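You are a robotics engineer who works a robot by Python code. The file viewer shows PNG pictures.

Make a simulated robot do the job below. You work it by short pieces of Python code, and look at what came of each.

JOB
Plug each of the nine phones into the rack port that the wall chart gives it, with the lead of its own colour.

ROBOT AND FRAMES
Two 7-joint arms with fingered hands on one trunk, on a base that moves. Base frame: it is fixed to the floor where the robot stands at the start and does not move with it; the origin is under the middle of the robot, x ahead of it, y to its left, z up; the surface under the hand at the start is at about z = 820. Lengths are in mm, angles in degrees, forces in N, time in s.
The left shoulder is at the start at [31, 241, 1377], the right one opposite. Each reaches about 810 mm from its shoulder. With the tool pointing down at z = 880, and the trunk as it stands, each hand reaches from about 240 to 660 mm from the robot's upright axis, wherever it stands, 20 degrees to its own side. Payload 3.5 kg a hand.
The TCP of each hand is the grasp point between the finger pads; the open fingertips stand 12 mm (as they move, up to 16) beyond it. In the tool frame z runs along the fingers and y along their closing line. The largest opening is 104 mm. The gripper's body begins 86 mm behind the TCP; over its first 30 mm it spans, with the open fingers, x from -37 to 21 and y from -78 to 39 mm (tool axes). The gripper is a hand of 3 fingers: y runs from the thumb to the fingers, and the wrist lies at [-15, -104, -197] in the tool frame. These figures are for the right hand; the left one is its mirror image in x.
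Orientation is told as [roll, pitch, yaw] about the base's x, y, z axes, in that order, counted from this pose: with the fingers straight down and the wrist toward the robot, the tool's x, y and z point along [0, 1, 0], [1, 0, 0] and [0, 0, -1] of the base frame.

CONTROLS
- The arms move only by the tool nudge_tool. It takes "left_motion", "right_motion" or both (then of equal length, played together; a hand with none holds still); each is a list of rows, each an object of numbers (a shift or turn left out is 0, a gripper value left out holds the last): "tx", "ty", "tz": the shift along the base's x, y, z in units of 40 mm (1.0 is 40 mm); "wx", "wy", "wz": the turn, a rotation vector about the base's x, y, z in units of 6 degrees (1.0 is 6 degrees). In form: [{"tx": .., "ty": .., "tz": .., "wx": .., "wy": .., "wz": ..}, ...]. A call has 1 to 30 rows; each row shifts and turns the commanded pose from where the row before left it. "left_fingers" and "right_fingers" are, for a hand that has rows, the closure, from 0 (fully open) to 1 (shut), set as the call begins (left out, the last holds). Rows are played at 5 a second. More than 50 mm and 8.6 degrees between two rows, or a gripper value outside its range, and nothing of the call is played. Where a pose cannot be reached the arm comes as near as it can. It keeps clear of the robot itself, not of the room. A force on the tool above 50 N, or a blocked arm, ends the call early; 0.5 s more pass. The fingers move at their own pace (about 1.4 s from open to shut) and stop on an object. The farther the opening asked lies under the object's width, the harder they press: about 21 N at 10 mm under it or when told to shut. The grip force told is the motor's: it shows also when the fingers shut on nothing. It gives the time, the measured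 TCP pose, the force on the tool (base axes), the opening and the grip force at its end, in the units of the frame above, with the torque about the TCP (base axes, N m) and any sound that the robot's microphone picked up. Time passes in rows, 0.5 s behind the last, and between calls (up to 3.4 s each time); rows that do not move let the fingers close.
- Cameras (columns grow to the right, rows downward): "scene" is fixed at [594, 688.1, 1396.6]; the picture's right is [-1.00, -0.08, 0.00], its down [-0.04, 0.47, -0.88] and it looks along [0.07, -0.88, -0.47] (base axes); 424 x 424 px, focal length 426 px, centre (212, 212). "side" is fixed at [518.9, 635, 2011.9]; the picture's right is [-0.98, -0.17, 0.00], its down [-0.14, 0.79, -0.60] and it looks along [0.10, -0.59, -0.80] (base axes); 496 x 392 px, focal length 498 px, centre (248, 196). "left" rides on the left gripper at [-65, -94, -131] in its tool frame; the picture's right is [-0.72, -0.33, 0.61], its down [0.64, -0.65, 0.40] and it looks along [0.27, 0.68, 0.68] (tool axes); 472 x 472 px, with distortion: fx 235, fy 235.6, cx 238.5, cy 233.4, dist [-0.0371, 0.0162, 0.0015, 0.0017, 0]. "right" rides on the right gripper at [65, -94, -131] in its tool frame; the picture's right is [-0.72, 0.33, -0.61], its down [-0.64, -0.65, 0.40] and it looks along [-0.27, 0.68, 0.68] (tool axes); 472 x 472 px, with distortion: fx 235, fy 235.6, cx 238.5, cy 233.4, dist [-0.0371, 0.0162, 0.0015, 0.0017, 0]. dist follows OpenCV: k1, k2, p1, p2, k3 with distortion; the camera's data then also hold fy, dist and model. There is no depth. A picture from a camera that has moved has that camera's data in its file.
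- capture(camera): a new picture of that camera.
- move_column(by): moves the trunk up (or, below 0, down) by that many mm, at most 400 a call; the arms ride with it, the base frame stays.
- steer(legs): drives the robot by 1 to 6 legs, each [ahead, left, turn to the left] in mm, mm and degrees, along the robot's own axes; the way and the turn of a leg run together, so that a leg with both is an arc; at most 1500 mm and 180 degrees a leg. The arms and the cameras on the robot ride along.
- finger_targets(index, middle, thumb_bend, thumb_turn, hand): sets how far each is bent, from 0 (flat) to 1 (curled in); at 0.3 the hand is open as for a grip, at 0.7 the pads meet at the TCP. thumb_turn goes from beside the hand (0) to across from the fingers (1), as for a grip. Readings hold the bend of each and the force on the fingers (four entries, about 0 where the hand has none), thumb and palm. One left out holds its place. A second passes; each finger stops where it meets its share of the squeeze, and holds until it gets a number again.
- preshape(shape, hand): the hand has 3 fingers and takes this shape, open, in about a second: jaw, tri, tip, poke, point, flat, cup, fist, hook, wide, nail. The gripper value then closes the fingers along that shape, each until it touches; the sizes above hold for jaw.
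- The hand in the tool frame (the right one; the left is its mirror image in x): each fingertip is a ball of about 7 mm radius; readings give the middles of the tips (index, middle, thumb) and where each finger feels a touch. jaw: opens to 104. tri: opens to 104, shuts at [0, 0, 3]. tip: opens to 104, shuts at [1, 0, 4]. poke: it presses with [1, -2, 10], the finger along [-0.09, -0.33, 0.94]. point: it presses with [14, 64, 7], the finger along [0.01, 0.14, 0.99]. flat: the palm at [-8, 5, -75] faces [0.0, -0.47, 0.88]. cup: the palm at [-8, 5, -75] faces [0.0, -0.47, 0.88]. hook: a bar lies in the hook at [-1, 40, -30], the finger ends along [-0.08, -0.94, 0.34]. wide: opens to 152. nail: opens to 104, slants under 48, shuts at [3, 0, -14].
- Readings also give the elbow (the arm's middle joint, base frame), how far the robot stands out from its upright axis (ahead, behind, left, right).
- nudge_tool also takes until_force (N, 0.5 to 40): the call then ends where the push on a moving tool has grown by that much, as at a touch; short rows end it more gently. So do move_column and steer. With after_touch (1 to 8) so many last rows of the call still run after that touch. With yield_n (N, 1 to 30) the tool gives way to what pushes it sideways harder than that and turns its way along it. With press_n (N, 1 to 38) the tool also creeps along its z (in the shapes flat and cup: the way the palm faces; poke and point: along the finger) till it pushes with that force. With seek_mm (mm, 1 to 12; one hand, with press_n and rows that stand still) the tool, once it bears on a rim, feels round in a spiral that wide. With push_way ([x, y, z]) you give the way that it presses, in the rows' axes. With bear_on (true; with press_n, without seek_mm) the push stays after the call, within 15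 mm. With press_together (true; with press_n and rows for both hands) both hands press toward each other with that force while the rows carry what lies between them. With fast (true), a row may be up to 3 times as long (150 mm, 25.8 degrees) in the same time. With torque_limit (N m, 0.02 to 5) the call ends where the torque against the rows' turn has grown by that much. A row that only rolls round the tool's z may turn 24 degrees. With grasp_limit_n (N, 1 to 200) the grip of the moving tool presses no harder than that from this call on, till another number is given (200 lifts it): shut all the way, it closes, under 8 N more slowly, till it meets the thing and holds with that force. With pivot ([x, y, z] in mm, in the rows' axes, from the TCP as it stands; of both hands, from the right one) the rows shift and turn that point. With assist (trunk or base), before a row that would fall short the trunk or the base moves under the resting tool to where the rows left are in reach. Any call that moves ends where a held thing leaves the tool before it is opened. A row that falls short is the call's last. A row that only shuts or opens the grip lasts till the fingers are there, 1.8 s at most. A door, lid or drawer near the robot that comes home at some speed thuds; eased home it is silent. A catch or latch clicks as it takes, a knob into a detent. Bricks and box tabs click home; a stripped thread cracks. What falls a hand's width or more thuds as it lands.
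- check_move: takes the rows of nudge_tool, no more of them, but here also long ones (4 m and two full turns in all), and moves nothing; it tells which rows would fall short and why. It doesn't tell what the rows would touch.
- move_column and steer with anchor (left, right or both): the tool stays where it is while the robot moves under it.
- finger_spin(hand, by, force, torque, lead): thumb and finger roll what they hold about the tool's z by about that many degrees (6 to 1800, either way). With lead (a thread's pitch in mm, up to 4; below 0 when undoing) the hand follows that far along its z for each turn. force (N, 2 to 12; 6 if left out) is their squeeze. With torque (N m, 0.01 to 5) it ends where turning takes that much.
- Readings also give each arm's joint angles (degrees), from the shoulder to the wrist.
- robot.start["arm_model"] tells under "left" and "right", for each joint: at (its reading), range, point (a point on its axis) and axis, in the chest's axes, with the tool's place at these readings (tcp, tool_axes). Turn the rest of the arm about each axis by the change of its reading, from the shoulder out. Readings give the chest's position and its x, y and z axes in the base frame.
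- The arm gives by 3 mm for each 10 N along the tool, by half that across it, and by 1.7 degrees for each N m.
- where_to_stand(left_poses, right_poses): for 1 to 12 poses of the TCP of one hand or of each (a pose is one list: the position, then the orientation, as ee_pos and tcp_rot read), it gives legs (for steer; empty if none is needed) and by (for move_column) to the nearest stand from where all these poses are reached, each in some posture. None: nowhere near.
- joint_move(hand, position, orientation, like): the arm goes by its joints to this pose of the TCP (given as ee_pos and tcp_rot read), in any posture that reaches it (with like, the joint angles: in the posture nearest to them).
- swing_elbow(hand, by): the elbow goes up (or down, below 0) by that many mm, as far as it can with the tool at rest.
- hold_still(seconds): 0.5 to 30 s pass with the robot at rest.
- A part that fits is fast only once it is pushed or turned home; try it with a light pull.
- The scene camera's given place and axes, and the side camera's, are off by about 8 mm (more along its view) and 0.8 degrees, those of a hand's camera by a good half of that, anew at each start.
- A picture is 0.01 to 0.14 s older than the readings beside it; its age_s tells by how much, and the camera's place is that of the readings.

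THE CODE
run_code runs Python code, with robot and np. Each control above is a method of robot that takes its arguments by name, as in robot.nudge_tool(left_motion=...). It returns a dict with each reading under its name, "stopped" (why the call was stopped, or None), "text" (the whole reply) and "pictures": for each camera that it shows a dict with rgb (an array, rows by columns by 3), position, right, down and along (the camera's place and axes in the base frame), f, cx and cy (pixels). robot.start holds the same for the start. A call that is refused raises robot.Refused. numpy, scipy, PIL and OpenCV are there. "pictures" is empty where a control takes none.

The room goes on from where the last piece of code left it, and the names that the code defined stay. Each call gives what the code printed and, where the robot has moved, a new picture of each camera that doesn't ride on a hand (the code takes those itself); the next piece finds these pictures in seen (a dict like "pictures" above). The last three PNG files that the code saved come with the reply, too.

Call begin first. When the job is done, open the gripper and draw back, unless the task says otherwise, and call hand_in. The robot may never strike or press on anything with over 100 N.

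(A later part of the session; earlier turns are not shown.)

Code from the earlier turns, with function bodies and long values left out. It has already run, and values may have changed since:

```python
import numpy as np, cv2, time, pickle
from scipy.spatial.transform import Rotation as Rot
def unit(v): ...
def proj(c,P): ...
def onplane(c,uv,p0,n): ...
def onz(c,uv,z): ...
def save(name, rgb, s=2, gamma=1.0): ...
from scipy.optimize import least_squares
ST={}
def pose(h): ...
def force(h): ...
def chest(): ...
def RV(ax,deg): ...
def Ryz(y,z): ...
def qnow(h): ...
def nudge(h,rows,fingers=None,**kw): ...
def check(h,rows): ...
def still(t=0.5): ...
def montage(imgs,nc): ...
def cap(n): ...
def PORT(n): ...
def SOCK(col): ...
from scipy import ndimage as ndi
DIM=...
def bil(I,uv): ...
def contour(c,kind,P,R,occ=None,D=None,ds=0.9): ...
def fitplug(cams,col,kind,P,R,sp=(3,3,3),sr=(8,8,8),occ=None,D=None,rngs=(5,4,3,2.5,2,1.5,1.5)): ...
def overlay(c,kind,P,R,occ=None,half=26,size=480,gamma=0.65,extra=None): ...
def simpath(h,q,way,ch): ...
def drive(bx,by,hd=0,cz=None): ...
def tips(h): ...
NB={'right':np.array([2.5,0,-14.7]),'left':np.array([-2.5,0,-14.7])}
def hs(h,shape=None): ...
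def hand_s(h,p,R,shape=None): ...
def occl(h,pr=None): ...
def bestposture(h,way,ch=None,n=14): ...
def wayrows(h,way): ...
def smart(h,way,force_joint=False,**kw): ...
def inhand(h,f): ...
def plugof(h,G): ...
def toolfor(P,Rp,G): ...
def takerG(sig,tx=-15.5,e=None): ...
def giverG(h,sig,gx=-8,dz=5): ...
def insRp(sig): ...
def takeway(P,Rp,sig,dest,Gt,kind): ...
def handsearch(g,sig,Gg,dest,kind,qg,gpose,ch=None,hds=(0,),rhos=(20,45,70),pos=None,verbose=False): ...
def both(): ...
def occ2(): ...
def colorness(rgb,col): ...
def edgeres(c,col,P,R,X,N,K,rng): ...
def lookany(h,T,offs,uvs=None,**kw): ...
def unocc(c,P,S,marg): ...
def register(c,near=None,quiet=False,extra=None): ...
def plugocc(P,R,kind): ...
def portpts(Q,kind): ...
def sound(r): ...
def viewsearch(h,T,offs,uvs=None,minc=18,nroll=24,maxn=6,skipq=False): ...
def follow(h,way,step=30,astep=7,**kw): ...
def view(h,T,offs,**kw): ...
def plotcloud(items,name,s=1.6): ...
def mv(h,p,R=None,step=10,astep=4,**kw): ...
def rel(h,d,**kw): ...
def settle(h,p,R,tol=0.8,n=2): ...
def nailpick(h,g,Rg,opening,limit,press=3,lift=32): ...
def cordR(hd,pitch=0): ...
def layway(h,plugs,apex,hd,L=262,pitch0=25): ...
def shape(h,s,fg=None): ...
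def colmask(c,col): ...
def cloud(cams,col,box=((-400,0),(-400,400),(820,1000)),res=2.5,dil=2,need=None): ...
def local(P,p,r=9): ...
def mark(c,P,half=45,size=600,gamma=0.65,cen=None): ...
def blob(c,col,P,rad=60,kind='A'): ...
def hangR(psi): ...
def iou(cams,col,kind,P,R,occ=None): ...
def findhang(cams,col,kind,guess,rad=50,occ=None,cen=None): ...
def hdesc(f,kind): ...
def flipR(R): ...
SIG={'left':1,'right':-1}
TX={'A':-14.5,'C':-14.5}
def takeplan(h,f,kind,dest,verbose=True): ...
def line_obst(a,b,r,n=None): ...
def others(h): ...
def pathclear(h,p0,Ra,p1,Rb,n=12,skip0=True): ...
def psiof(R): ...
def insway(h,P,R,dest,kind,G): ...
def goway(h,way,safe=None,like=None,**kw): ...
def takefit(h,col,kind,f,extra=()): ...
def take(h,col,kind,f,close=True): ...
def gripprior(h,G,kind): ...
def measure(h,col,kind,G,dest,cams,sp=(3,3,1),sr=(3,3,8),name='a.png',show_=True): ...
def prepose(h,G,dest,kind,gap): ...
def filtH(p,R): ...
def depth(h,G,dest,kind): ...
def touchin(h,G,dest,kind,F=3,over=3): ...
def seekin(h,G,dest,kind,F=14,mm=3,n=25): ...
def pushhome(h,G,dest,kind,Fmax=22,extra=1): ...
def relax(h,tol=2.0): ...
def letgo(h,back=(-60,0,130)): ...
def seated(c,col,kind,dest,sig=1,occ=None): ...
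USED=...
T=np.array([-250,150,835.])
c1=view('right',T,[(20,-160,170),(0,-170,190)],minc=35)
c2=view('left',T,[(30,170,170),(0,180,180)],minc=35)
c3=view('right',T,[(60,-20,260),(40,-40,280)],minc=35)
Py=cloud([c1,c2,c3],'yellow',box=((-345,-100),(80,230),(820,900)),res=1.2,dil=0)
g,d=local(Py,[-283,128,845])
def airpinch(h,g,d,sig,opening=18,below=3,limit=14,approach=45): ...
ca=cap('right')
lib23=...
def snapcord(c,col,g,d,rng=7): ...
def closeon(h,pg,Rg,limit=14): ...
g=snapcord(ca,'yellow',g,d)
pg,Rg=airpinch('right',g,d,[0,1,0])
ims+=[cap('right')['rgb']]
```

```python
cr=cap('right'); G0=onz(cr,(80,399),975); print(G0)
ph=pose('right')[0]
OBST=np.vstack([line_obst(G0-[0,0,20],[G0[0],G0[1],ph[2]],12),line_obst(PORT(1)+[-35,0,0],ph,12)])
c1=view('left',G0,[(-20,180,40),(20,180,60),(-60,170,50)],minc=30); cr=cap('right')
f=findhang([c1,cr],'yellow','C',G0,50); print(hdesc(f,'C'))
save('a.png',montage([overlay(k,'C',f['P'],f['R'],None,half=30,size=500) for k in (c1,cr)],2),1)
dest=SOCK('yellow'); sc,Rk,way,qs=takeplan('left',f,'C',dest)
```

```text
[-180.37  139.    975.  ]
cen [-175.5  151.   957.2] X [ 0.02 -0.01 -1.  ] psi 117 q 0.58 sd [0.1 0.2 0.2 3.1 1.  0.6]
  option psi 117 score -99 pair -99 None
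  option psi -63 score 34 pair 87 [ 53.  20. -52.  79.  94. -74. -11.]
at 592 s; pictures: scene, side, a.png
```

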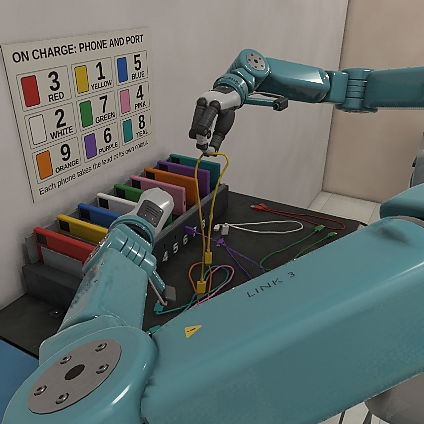

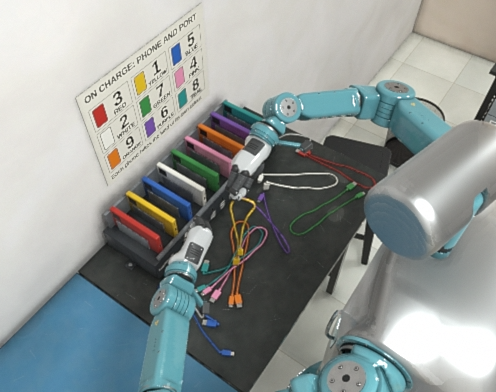

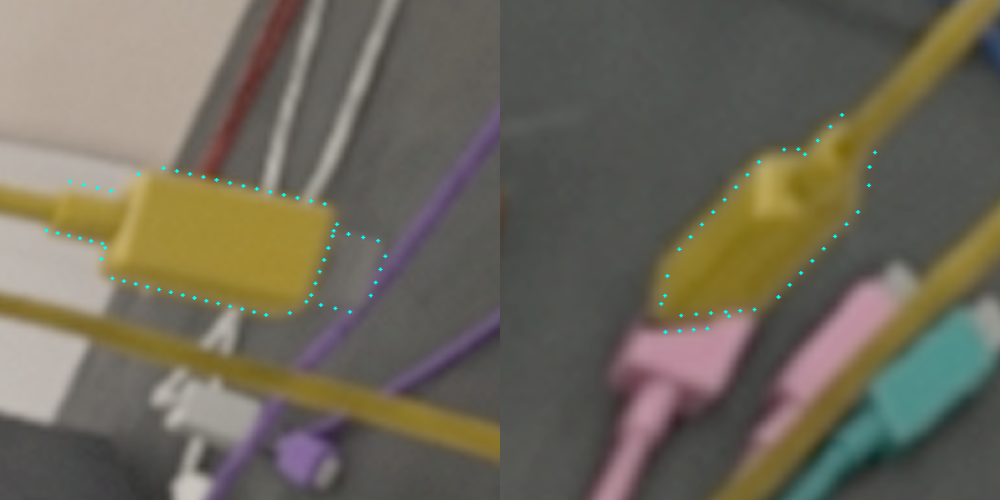

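```python
rel('left',[-10,110,0],step=20)
OBST=np.zeros((0,4)); w=[(np.array([-175,255,1125.]),cordR(62,35))]; print(pathclear('right',*pose('right'),*w[0]),check('right',wayrows('right',w))['text'][:30])
G1=w[0][0]+RV([0,0,1],-28)@(f['P']+[0,0,11]-pose('right')[0]); follow('right',w,step=6,astep=2); still(4)
ph=pose('right')[0]; G0=G1; print(G0)
OBST=np.vstack([line_obst(G0-[0,0,20],[G0[0],G0[1],ph[2]],12),line_obst(PORT(1)+[-35,0,0],ph,12)])
c1=view('left',G0,[(-20,180,40),(20,180,60),(-60,170,50)],minc=30); cr=cap('right')
f=findhang([c1,cr],'yellow','C',G0,40); print(hdesc(f,'C'))
save('a.png',montage([overlay(k,'C',f['P'],f['R'],None,half=30,size=500) for k in (c1,cr)],2),1)
Py=cloud([c1,cr],'yellow',box=((-260,-30),(120,320),(850,1130)),res=2,dil=0); plotcloud([('yellow',Py)],'b.png')
sc,Rk,way,qs=takeplan('left',f,'C',dest)
```

```text
(np.float64(229.76097895125415), np.float64(68.25776038908802)) every row is in reach
right fi
[-184.89  270.26  939.38]
cen [-191.4  260.8  939.6] X [-0.03 -0.08 -1.  ] psi 117 q 0.55 sd [0.2 0.3 0.3 2.4 1.1 0.8]
  option psi 117 score -99 pair -99 None
  option psi -63 score 12 pair 100 [ 70.  42. -86.  79. -46.  61. 144.]
at 604 s; pictures: scene, side, a.png, b.png
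```

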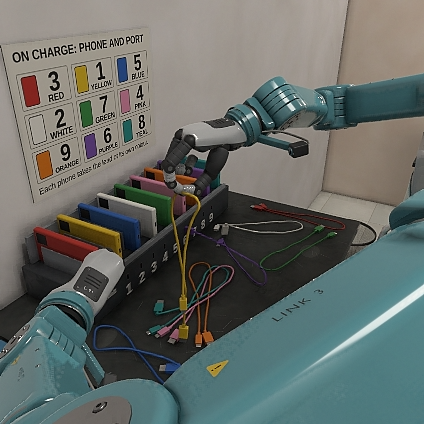

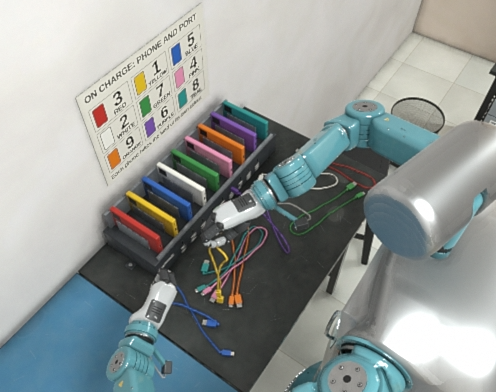

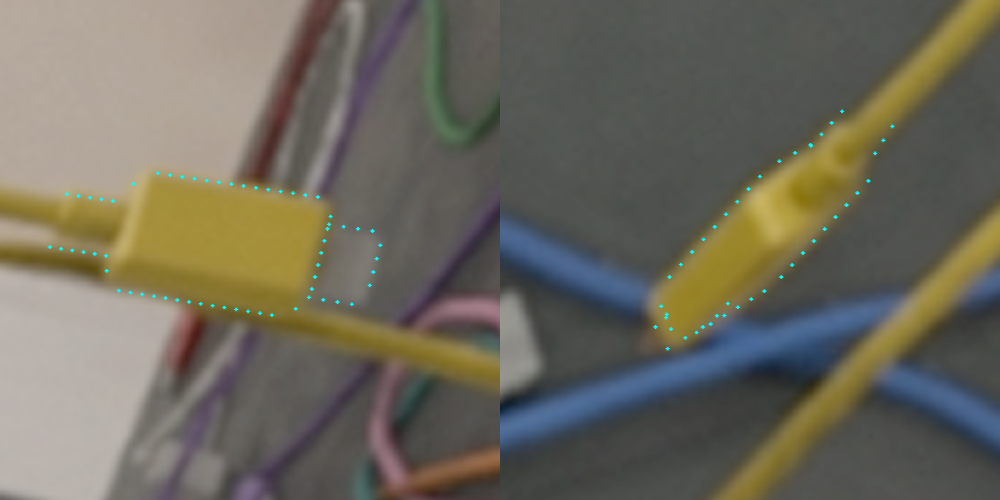

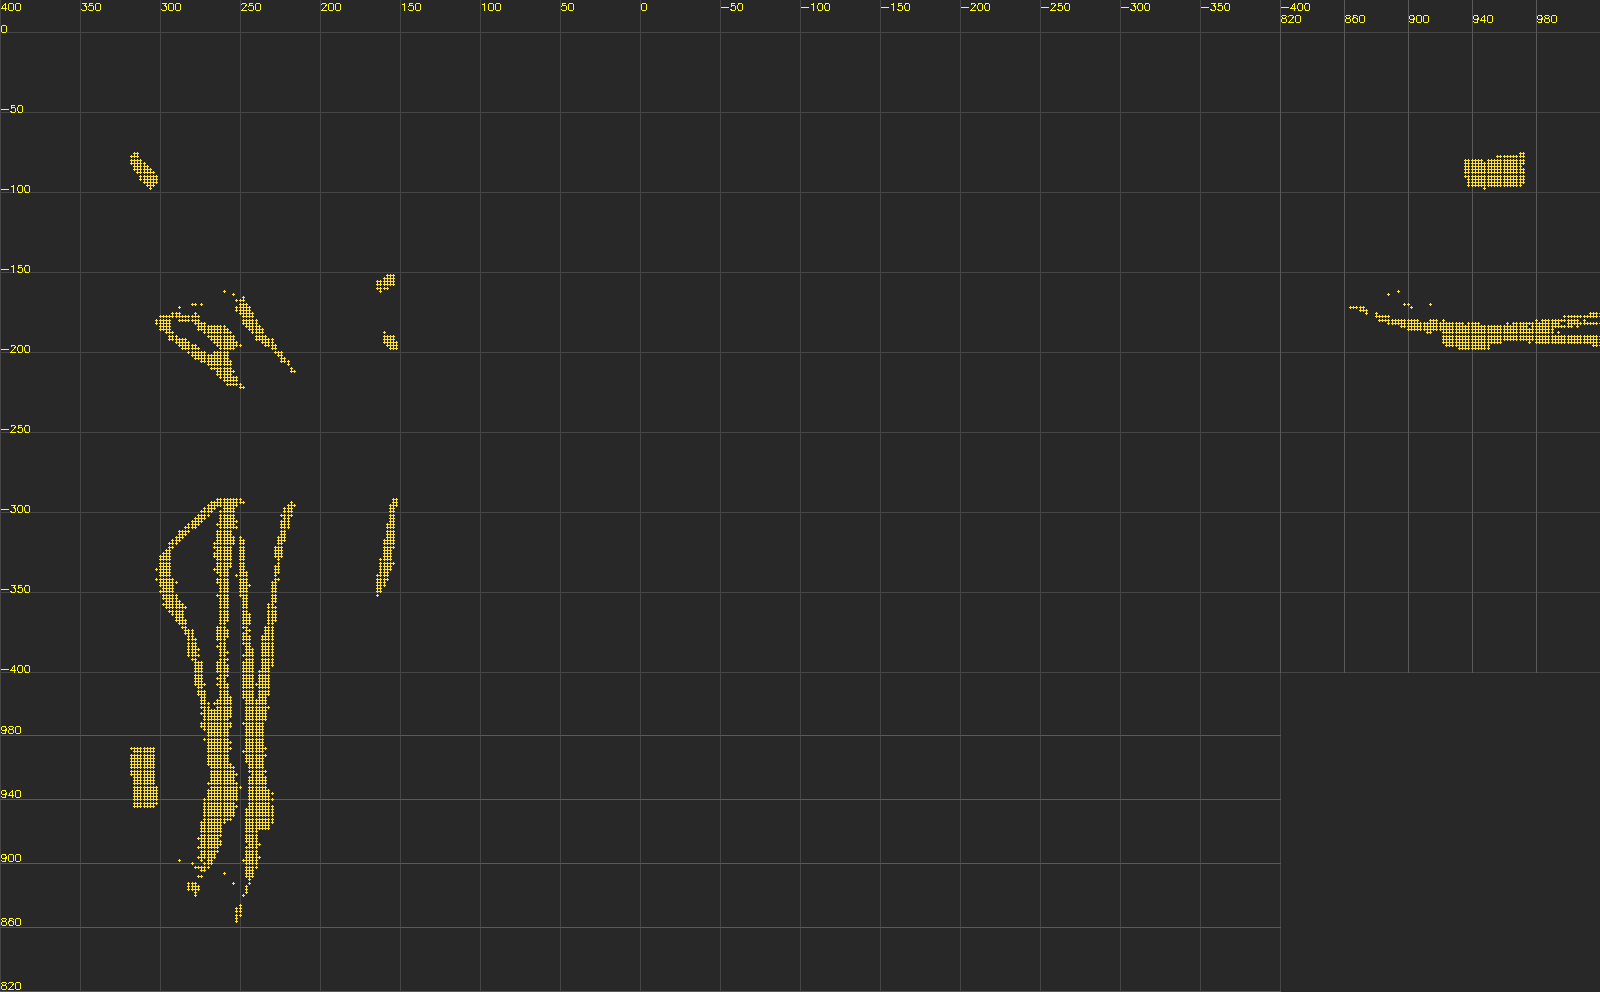

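```python
USED-={'p0','d0'}
w=[(np.array([-190,235,1265.]),cordR(70,45))]; print(pathclear('right',*pose('right'),*w[0]),check('right',wayrows('right',w))['text'][:30])
OBST=np.zeros((0,4)); follow('right',w,step=7,astep=2); still(4)
ph=pose('right')[0]; G0=np.array([-197,222,985.])
OBST=np.vstack([line_obst(G0-[0,0,20],[G0[0],G0[1],ph[2]],25)])
c1=view('left',G0,[(-70,170,50),(-50,180,60)],minc=30); c2=view('left',G0,[(70,170,60),(50,180,70)],minc=30)
f=findhang([c1,c2],'yellow','A',G0,45); print(hdesc(f,'A'))
save('a.png',montage([overlay(k,'A',f['P'],f['R'],None,half=30,size=500) for k in (c1,c2)],2),1)
save('b.png',montage([k['rgb'] for k in (c1,c2)],2),1.5,0.75)
dest=PORT(1); sc,Rk,way,qs=takeplan('left',f,'A',dest)
```

```text
(np.float64(250.0751789288832), np.float64(7.904681886022885)) every row is in reach
right fi
cen [-189.4  227.2  997.6] X [ 0.05  0.09 -0.99] psi 120 q 0.55 sd [0.1 0.1 0.2 1.8 0.8 0.5]
  option psi 120 score -99 pair -99 None
  option psi -60 score 34 pair 119 [ 58.  36. -54.  94.  99. -74.  -4.]
at 617 s; pictures: scene, side, a.png, b.png
```

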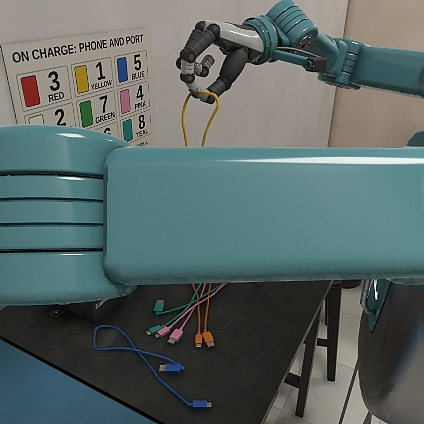

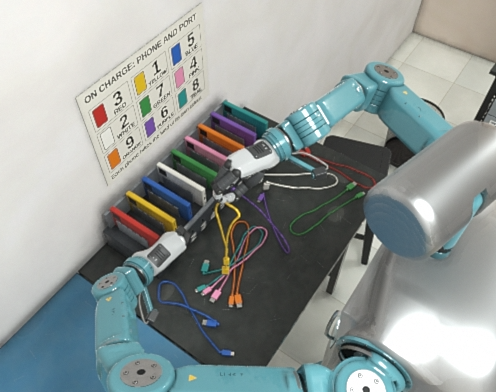

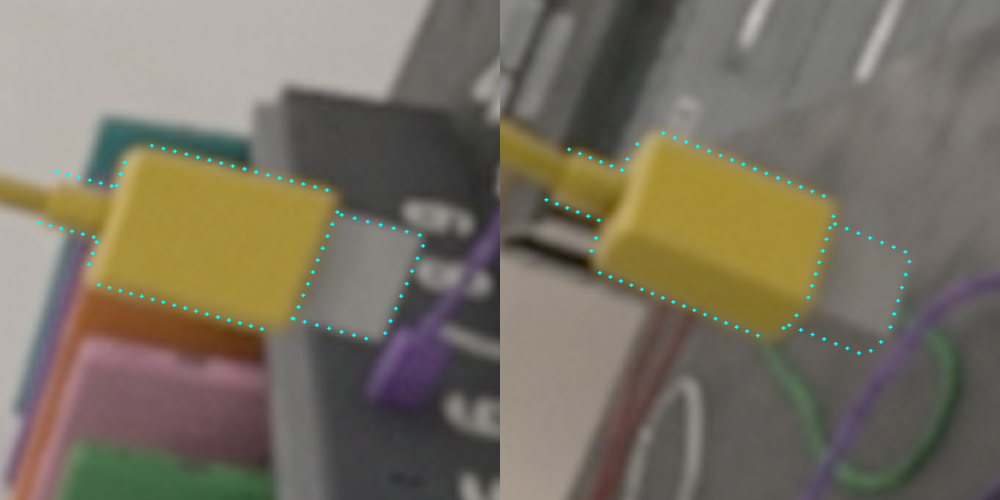

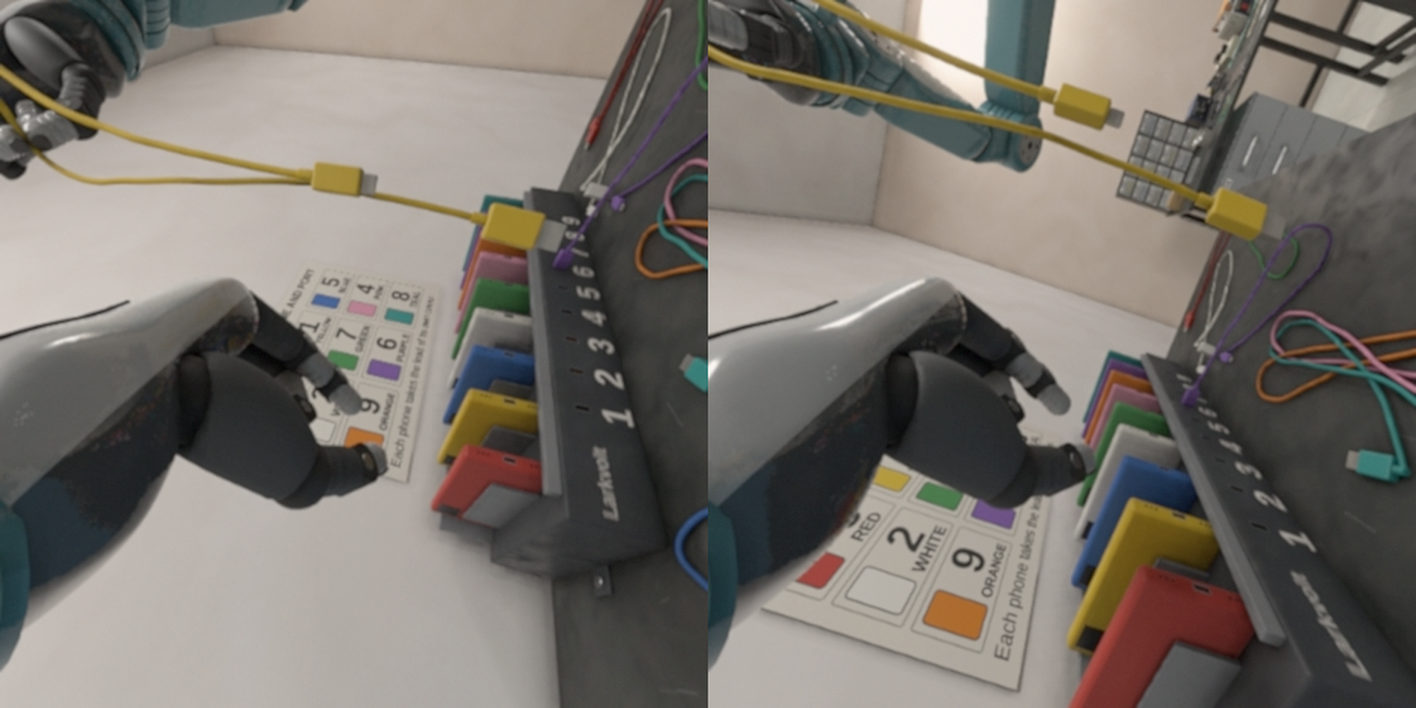

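```python
lib24 = r'''
def dotake(h,col,kind,f,Rk,way,extra_obst=None):
    global OBST
    top_=f['P']+[0,0,230]
    OBST=line_obst(f['P']-[0,0,5],top_,8)
    if extra_obst is not None: OBST=np.vstack([OBST,extra_obst])
    shape(h,'tip',0.77)
    if not goway(h,way): return None
    still(0.8); ca=cap(h); G=takerG(SIG[h],TX[kind]); pt,Rt=toolfor(f['P'],Rk,G)
    side=Rk[:,1]*SIG[h]
    mv(h,pt+side*46+[0,0,-8],Rt,step=10); still(0.8); cb=cap(h)
    best=[fitplug([ca,cb],col,kind,f['P']+d,Rk,sp=(1.2,3,3),sr=(8,3,3),occ=occl(h)) for d in ([0,0,0],[2,0,0],[-2,0,0],[0,2,0],[0,-2,0])]
    f2=max(best,key=lambda x:x['q']); print(' refit',hdesc(f2,kind),'moved',(f2['P']-f['P']).round(1))
    ims=[overlay(k,kind,f2['P'],f2['R'],None,half=30,size=400) for k in (ca,cb)]
    if f2['q']<0.4: save('a.png',montage(ims,2),1); print(' poor fit'); return None
    G,im=take(h,col,kind,f2); OBST=np.zeros((0,4))
    ims+=[cv2.resize(im,(400,400)),overlay(cap(h),kind,*plugof(h,G),occl(h),half=35,size=400,extra=tips(h))]
    save('a.png',montage(ims,4),1); return gripprior(h,G,kind)
'''
open('lib24.py','w').write(lib24); exec(lib24)
GA=dotake('left','yellow','A',f,Rk,way,line_obst([-205,245,1060],[-205,245,1260],10))
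```

```text
refit cen [-188.6  231.3 1002.4] X [ 0.07  0.06 -1.  ] psi -61 q 0.53 sd [1.4 0.6 0.7 1.8 0.9 1. ] moved [1.1 3.7 4.8]
 take: err [ 0.5 -1.5  0.2] tips in plug [[-14.3, 1.2, 21.8], [-16.4, 1.8, -17.7]] q 0.75
 shut: w 3.7 gf 20.7 touch [[-1.2, 3.8, 3.8], None, [-0.6, -4.5, 3.2]] [[-1.2, 8.2, 3.8], [9.2, -3.8, -57.1], [0.4, -9.1, 2.2]]
at 632 s; pictures: scene, side, a.png
```

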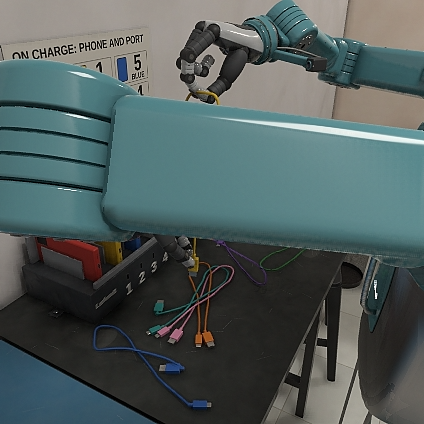

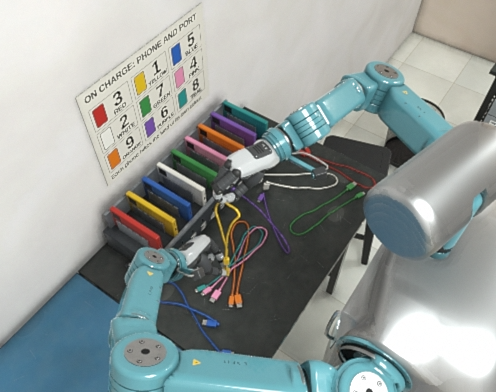

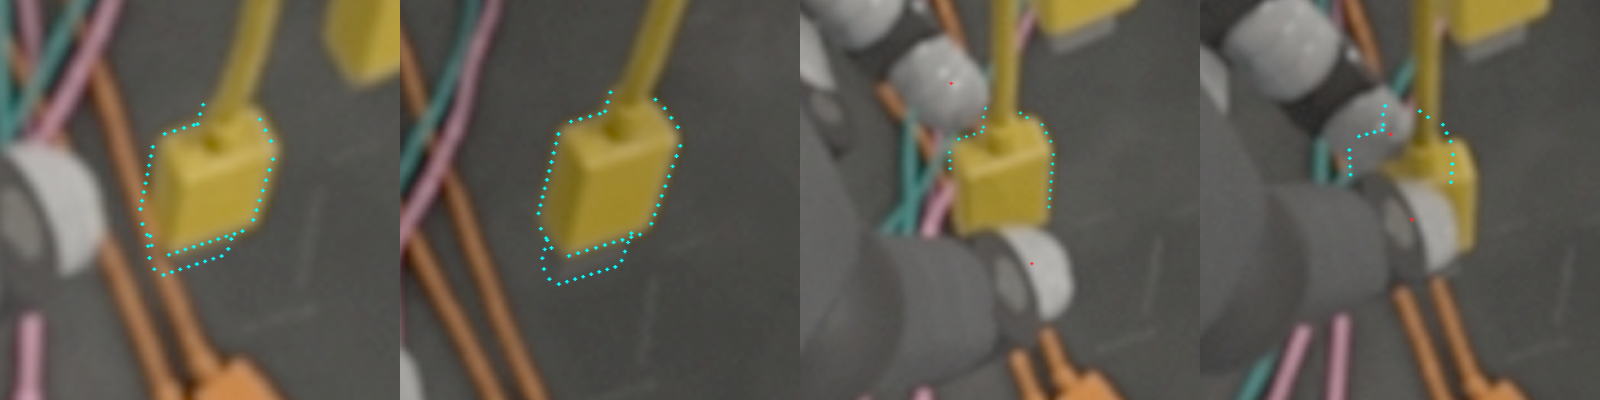

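```python
lib25 = r'''
def fitplug(cams,col,kind,P,R,sp=(3,3,3),sr=(8,8,8),occ=None,D=None,rngs=(5,4,3,2.5,2,1.5,1.5)):
    P0=np.array(P,float);R0_=np.array(R); nc=len(cams); x=np.zeros(6+nc); sig=np.r_[sp,sr,[0.6]*nc]
    def PR(x): return P0+R0_@x[:3],R0_@Rot.from_rotvec(np.radians(x[3:6])).as_matrix()
    for rng in rngs:
        P,R=PR(x); M=[]
        for k,c in enumerate(cams):
            X,N,K=contour(c,kind,P,R,occ,D)
            if len(X): M.append((c,X,*edgeres(c,col,P,R,X,N,K,rng),k))
        def res(x):
            P,R=PR(x); return np.concatenate([(((proj(c,P+X@R.T)-t)*n).sum(1)+x[6+k])*np.sqrt(w)/0.5 for c,X,t,n,w,k in M]+[x/sig*2.5])
        fs=max(1,rng/1.5); nd=sum(len(m[1]) for m in M)
        def res2(x):
            e=res(x); e[:nd]=np.sign(e[:nd])*fs*np.sqrt(np.log1p((e[:nd]/fs)**2)); return e
        s=least_squares(res2,x,max_nfev=8); x=s.x
    P,R=PR(x); w=np.concatenate([m[4] for m in M]); e=res(x)[:nd]
    qual=float((w*np.exp(-e**2/2)).sum()/len(w)); sd=np.sqrt(np.diag(np.linalg.inv(s.jac.T@s.jac)))[:6]*2.5
    return dict(P=P,R=R,q=round(qual,2),sd=sd,x=x,n=len(w),tip=P+R[:,0]*DIM[kind]['l'],bloat=x[6:].round(2))
'''
open('lib25.py','w').write(lib25); exec(lib25)
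f1=fitplug([c1,c2],'yellow','A',f['P'],Rk,sp=(2,2,2),sr=(5,5,5)); print(hdesc(f1,'A'),f1['bloat'])
nudge('left',[{}]*4,fingers=0.77); still(2); ca=cap('left')
f2=fitplug([ca],'yellow','A',f1['P'],f1['R'],sp=(0.7,3,3),sr=(8,3,3),occ=occl('left')); print(hdesc(f2,'A'),f2['bloat'])
print((tips('left')-f2['P'])@f2['R'])
save('a.png',overlay(ca,'A',f2['P'],f2['R'],occl('left'),half=30,size=500),1)
```

```text
cen [-189.4  227.2  997.6] X [ 0.05  0.08 -1.  ] psi -57 q 0.60 sd [0.2 0.2 0.3 2.5 1.1 0.7] [-0.01  0.37]
cen [-190.1  228.4  997.7] X [ 0.05  0.07 -1.  ] psi -59 q 0.77 sd [0.7 0.9 1.1 5.2 2.6 2. ] [0.03]
[[-19.48   2.04  18.51]
 [-52.66  41.88  -3.84]
 [-20.09   3.98 -20.16]]
at 636 s; pictures: scene, side, a.png
```

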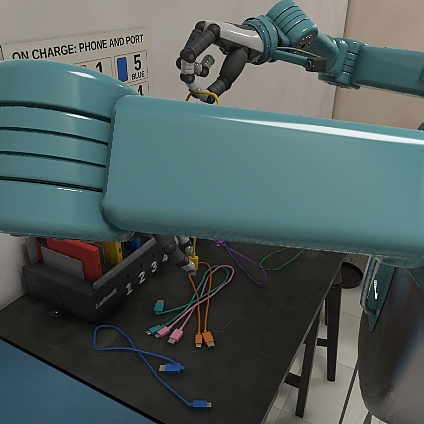

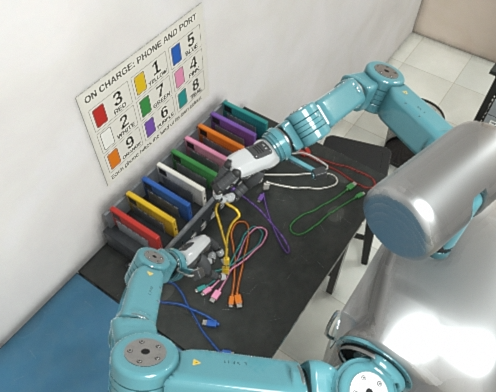

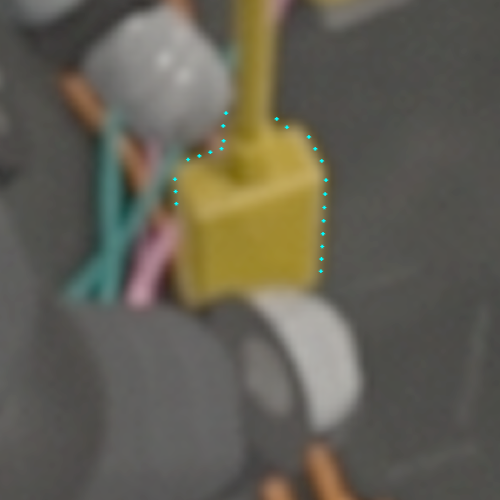

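```python
def take(h,col,kind,f,close=True,back=True):
    G=takerG(SIG[h],TX[kind]); pt,Rt=toolfor(f['P']-SIG[h]*f['R'][:,1]*0.5,f['R'],G)
    if back: mv(h,pt-18*Rt[:,2],Rt,step=8)
    mv(h,pt,Rt,step=5); still(0.6)
    for k in range(3):
        c=cap(h); f2=fitplug([c],col,kind,f['P'],f['R'],sp=(0.4,2,2),sr=(5,2,2),occ=occl(h),rngs=(3,2,1.5))
        t=((tips(h)-f2['P'])@f2['R'])[[0,2]]; m=t.mean(0)-[TX[kind],-0.5*SIG[h],0]
        print(' take: tips in plug',t.round(1).tolist(),'q',f2['q'])
        if np.linalg.norm(m[:2])<1.5 or k==2 or f2['q']<0.4: break
        rel(h,-(f2['R']@m)*0.9,step=3); still(0.6)
    im=overlay(c,kind,f2['P'],f2['R'],occl(h),half=35,size=500,extra=tips(h))
    G=inhand(h,f2) if f2['q']>=0.4 else G
    if close:
        r=nudge(h,[{}]*5,fingers=1.0,grasp_limit_n=200); r=still()
        print(' shut: w',ST[h+'_grip_width'],'gf',ST[h+'_gripper_force'],'touch',r.get(h+'_touch'),ST[h+'_fingertips'])
        Z=np.array([0,1.,0]); X=unit(G[1][:,0]-Z*(G[1][:,0]@Z)); m=np.array(ST[h+'_fingertips'])[[0,2]].mean(0); Rn=np.array([X,np.cross(Z,X),Z]).T
        loc=(m-G[0])@G[1]; loc[2]=0; G=(m-Rn@loc,Rn)
    return G,im
GA,im=take('left','yellow','A',f2,back=False)
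save('a.png',montage([im,overlay(cap('left'),'A',*plugof('left',GA),occl('left'),half=35,size=500,extra=tips('left'))],2),1)
def highpose(h,G,P,via=()):
    res=[]; s=SIG[h]
    for yaw in (0,-20,-40,20):
        for up in (10,30):
            Rp=RV([0,0,1],yaw*s)@RV([0,1,0],-up)@insRp(s); p,R=toolfor(np.array(P,float),Rp,G)
            sc,qs=simpath(h,qnow(h),[pose(h)]+list(via)+[(p,R)],chest()); res.append((sc,yaw,up,p,R))
    res.sort(key=lambda x:-x[0]); print([(round(r[0]),r[1],r[2]) for r in res]); return res[0][3:]
P_,R_=plugof('left',GA); via=[toolfor(P_+[20,20,40],insRp(1),GA)]
hp=highpose('left',GA,[-120,200,1330],via)
```

```text
take: tips in plug [[-14.1, 0.1, 19.6], [-15.6, 0.4, -19.1]] q 0.76
 shut: w 2.6 gf 21.4 touch [[-1.0, 2.0, 3.7], None, [-0.3, -6.5, 2.5]] [[-2.4, 6.0, 3.3], [9.2, -1.6, -58.9], [0.0, -10.9, 1.6]]
[(-99, 0, 10), (-99, 0, 30), (-99, -20, 10), (-99, -20, 30), (-99, -40, 10), (-99, -40, 30), (-99, 20, 10), (-99, 20, 30)]
at 639 s; pictures: scene, side, a.png
```

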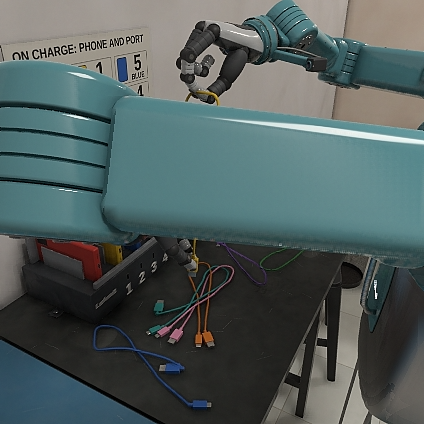

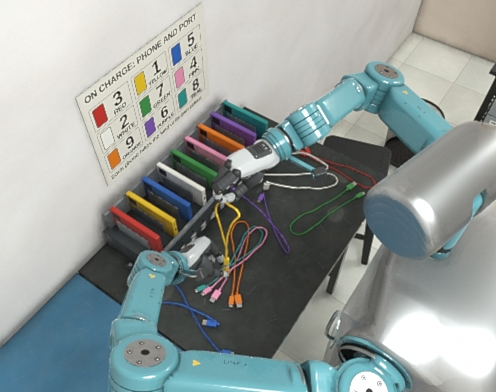

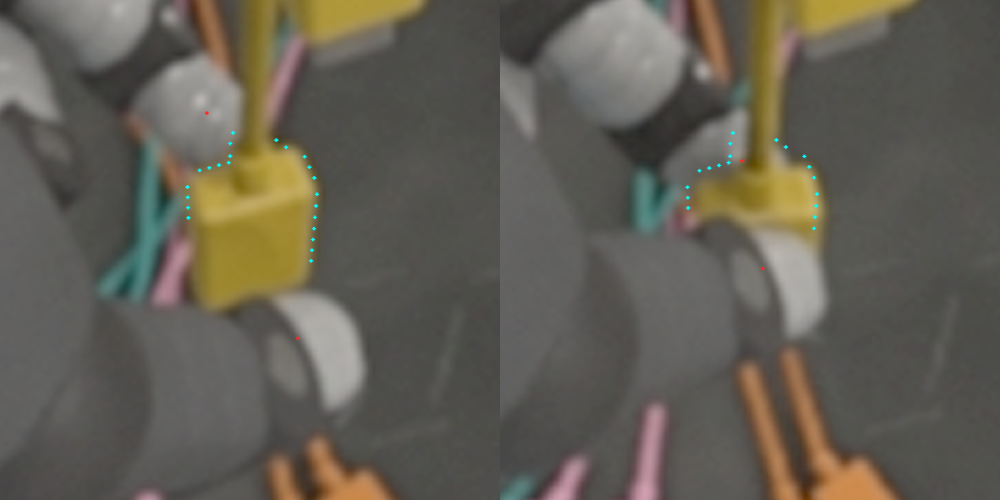

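```python
OBST=np.zeros((0,4))
w=[(np.array([-215,130,1215.]),cordR(75,40)),(np.array([-200,50,1140.]),cordR(80,35))]; print([pathclear('right',*pose('right'),*w[0]),pathclear('right',*w[0],*w[1])],check('right',wayrows('right',w))['text'][:30])
follow('right',w,step=8,astep=3); still()
P_,R_=plugof('left',GA); 
for via_ in ([-150,240,1030],[-110,230,1060]):
    via=[toolfor(np.array(via_,float),insRp(1),GA)]
    print(via_,check('left',wayrows('left',via))['text'][:60])
    for P in ([-120,200,1330],[-70,170,1330]):
      for yaw,up in ((0,0),(0,30),(-30,10),(-30,30),(-60,20)):
        Rp=RV([0,0,1],yaw)@RV([0,1,0],-up)@insRp(1); c=check('left',wayrows('left',via+[toolfor(np.array(P,float),Rp,GA)]))
        print('  ',P,yaw,up,c['text'][:110].split('\n')[0])
```

```text
[(np.float64(324.1527482405299), np.float64(124.44188070920612)), (np.float64(263.02609438568123), np.float64(168.86095241523654))] every row is in reach
right fi
[-150, 240, 1030] left hand would fall short: row 1 (row 1: joint 3 at its end
   [-120, 200, 1330] 0 0 left hand would fall short: row 1, 2 (row 1: joint 3 at its end (1 is at the shoulder); short by 20.0 mm and 4
   [-120, 200, 1330] 0 30 left hand would fall short: row 1, 2 (row 1: joint 3 at its end (1 is at the shoulder); short by 20.0 mm and 4
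   [-120, 200, 1330] -30 10 left hand would fall short: row 1, 2 (row 1: joint 3 at its end (1 is at the shoulder); short by 20.0 mm and 4
   [-120, 200, 1330] -30 30 left hand would fall short: row 1, 2 (row 1: joint 3 at its end (1 is at the shoulder); short by 20.0 mm and 4
   [-120, 200, 1330] -60 20 left hand would fall short: row 1, 2 (row 1: joint 3 at its end (1 is at the shoulder); short by 20.0 mm and 4
   [-70, 170, 1330] 0 0 left hand would fall short: row 1, 2 (row 1: joint 3 at its end (1 is at the shoulder); short by 20.0 mm and 4
   [-70, 170, 1330] 0 30 left hand would fall short: row 1, 2 (row 1: joint 3 at its end (1 is at the shoulder); short by 20.0 mm and 4
   [-70, 170, 1330] -30 10 left hand would fall short: row 1, 2 (row 1: joint 3 at its end (1 is at the shoulder); short by 20.0 mm and 4
   [-70, 170, 1330] -30 30 left hand would fall short: row 1, 2 (row 1: joint 3 at its end (1 is at the shoulder); short by 20.0 mm and 4
   [-70, 170, 1330] -60 20 left hand would fall short: row 1, 2 (row 1: joint 3 at its end (1 is at the shoulder); short by 20.0 mm and 4
[-110, 230, 1060] every row is in reach
left fingertips at the last pose, as n
   [-120, 200, 1330] 0 0 every row is in reach
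   [-120, 200, 1330] 0 30 every row is in reach
   [-120, 200, 1330] -30 10 every row is in reach
   [-120, 200, 1330] -30 30 every row is in reach
   [-120, 200, 1330] -60 20 every row is in reach
   [-70, 170, 1330] 0 0 every row is in reach
   [-70, 170, 1330] 0 30 every row is in reach
   [-70, 170, 1330] -30 10 every row is in reach
   [-70, 170, 1330] -30 30 every row is in reach
   [-70, 170, 1330] -60 20 every row is in reach
at 647 s; pictures: scene, side
```

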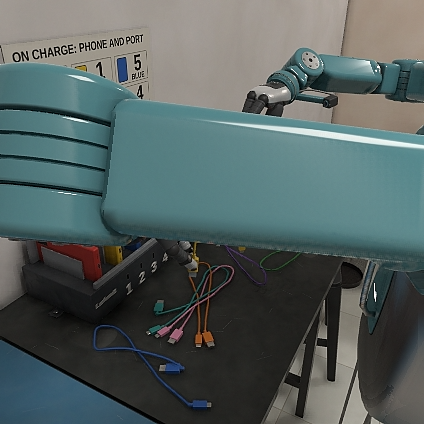

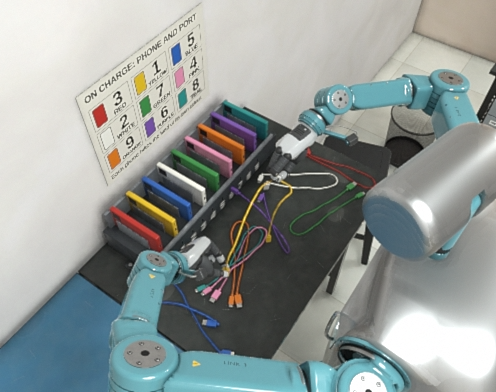

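```python
Rp=RV([0,0,1],-20)@RV([0,1,0],-15)@insRp(1)
w=[toolfor(np.array([-110,230,1060.]),insRp(1),GA),toolfor(np.array([-120,160,1335.]),Rp,GA)]
print(check('left',wayrows('left',w))['text'][:30],pathclear('left',*w[0],*w[1]))
follow('left',w,step=12,astep=4)
Ar=plugof('left',GA); Ar=Ar[0]-32*Ar[1][:,0]; print(Ar)
mv('right',Ar+[-10,-50,-215],cordR(80,35),step=8); still(1)
nudge('right',[{}]*4,fingers=0.7); rel('right',[0,-25,20],step=5); rel('right',[-10,-100,0],step=15); shape('right','tip',0.77); still(4)
G0=Ar+[0,0,-400]
OBST=line_obst(G0,Ar,45)
c1=view('right',G0,[(-70,-190,60),(-50,-200,70)],minc=30)
save('a.png',c1['rgb'],2,0.75); print(proj(c1,G0))
```

```text
every row is in reach
left fin (np.float64(164.93166726610588), np.float64(87.53575260076042))
[-148.01  169.29 1327.79]
[115.31 253.11]
at 678 s; pictures: scene, side, a.png
```

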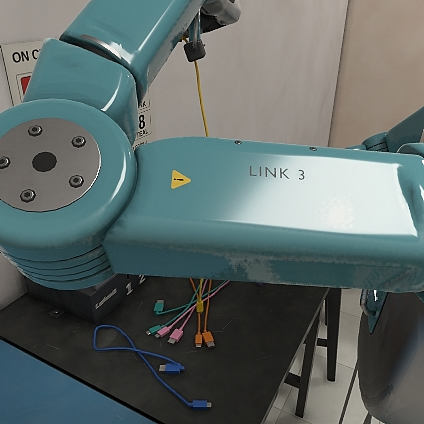

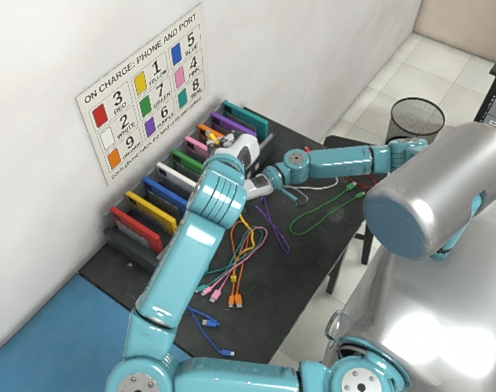

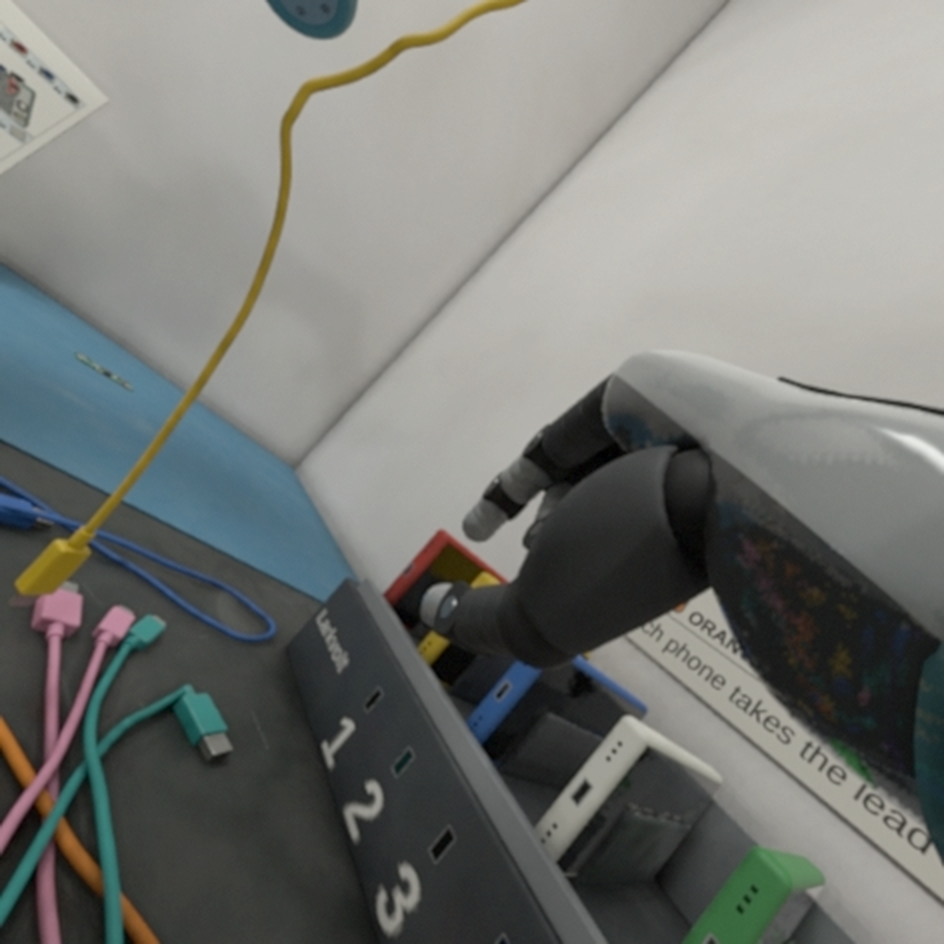

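```python
G0=onplane(c1,(26,282),[0,165,0],[0,1,0]); print(G0)
p,Rr=pose('left'); w=[(p+[0,0,75],Rr)]; print(check('left',wayrows('left',w))['text'][:30]); follow('left',w,step=8); still(3)
G0=G0+[0,0,75]; Ar=Ar+[0,0,75]; OBST=line_obst(G0,Ar,40)
c1=view('right',G0,[(-70,-170,50),(-50,-180,60)],minc=30); c2=view('right',G0,[(70,-170,60),(50,-180,70)],minc=30)
f=findhang([c1,c2],'yellow','C',G0,45); print(hdesc(f,'C'))
save('a.png',montage([overlay(k,'C',f['P'],f['R'],None,half=30,size=500) for k in (c1,c2)],2),1)
dest=SOCK('yellow'); sc,Rk,way,qs=takeplan('right',f,'C',dest)
```

```text
[-182.76  165.    881.36]
every row is in reach
left fin
cen [-178.8  186.9  942.9] X [ 0.01 -0.01 -1.  ] psi 113 q 0.73 sd [0.3 0.2 0.4 5.1 1.5 0.8]
  option psi 113 score -99 pair -99 None
  option psi -67 score -34 pair 188 [  9. -18. -52. 102. -60. -97. 113.]
at 688 s; pictures: scene, side, a.png
```

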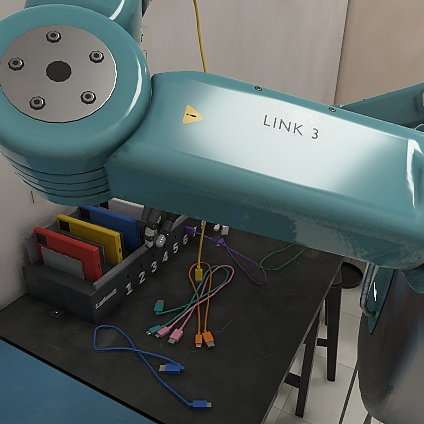

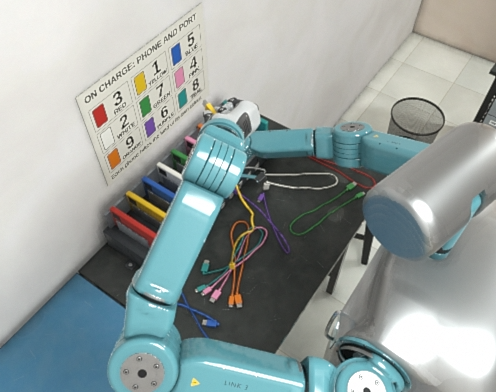

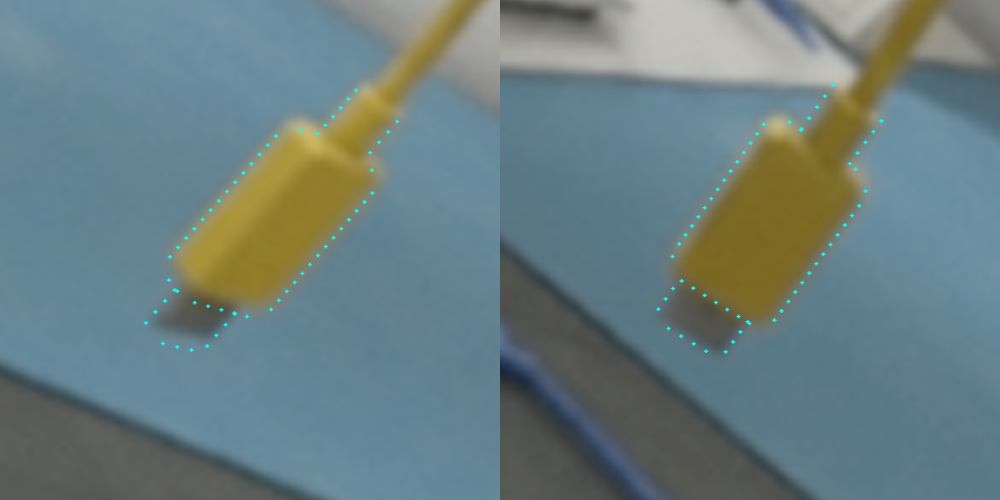

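```python
def takescore(h,P,R,kind,dest,ch=None,n=6):
    G=takerG(SIG[h],TX[kind]); best=(-99,None)
    for R_ in (R,flipR(R)):
        p,Rt=toolfor(P,R_,G); way=[(p-55*Rt[:,2],Rt),(p,Rt)]+insway(h,P,R_,dest,kind,G)
        sc,qs=bestposture(h,way,ch,n=n)
        if sc>best[0]: best=(sc,round(psiof(R_)))
    return best
for dx in (0,-40):
    for dy in (-80,-130,-180,-230):
        print(dx,dy,takescore('right',f['P']+[dx,dy,0],f['R'],'C',dest), check('left',wayrows('left',[(pose('left')[0]+[dx,dy,0],pose('left')[1])]))['text'][:50].split('\n')[0])
```

```text
0 -80 (np.float64(-24.780350572451113), -67) every row is in reach
0 -130 (np.float64(-22.021694296348812), -67) every row is in reach
0 -180 (np.float64(-6.852539852692388), -67) every row is in reach
0 -230 (-99, None) every row is in reach
-40 -80 (np.float64(11.071412183936367), 113) every row is in reach
-40 -130 (np.float64(10.295265784691537), 113) every row is in reach
-40 -180 (np.float64(5.861977869750007), 113) every row is in reach
-40 -230 (np.float64(2.0), 113) every row is in reach
at 688 s; pictures: scene, side
```

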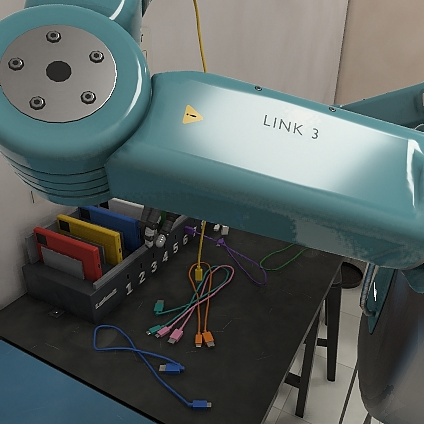

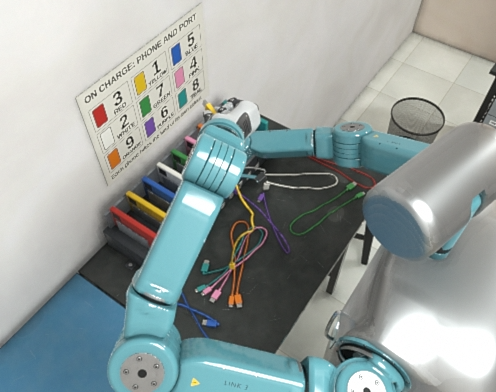

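```python
def locate(h,col,kind,G0,top,rad=45):
    global OBST
    s=1 if h=='left' else -1; OBST=line_obst(G0,top,35)
    c1=view(h,G0,[(-70,170*s,50),(-50,180*s,60),(-80,170*s,90)],minc=30); c2=view(h,G0,[(70,170*s,60),(50,180*s,70),(40,170*s,110)],minc=30)
    f=findhang([c1,c2],col,kind,G0,rad); print(hdesc(f,kind))
    save('b.png',montage([overlay(k,kind,f['P'],f['R'],None,half=30,size=400) for k in (c1,c2)],2),1); return f
rel('right',[-40,-130,30],step=20)
d=np.array([-50,-100,0.]); rel('left',d,step=6); still(4); Ar=Ar+d
f=locate('right','yellow','C',f['P']+d+[0,0,11],Ar)
sc,Rk,way,qs=takeplan('right',f,'C',dest)
if sc>3: GC=dotake('right','yellow','C',f,Rk,way)
```

```text
cen [-226.8   87.3  942.7] X [ 0.   -0.03 -1.  ] psi 119 q 0.67 sd [0.2 0.3 0.4 4.4 1.6 0.9]
  option psi 119 score 8 pair 208 [  82.    8. -101.   52.  -47.   97.  116.]
  option psi -61 score -29 pair 245 [ -9.  -6. -45. 129. -58. -87.  97.]
 refit cen [-227.3   85.8  943.2] X [ 0.01 -0.01 -1.  ] psi 120 q 0.59 sd [1.1 0.6 0.7 4.5 1.7 1.6] moved [-0.5 -1.3  0.4]
 take: tips in plug [[-14.4, 0.1, 19.3], [-15.5, 0.1, -18.8]] q 0.82
 shut: w 2.5 gf 20.8 touch [[0.8, 2.5, 2.6], None, [-0.3, -3.6, 2.4]] [[2.0, 5.7, 4.6], [-9.2, -2.1, -59.0], [0.3, -9.3, 2.3]]
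at 713 s; pictures: scene, side, b.png, a.png
```

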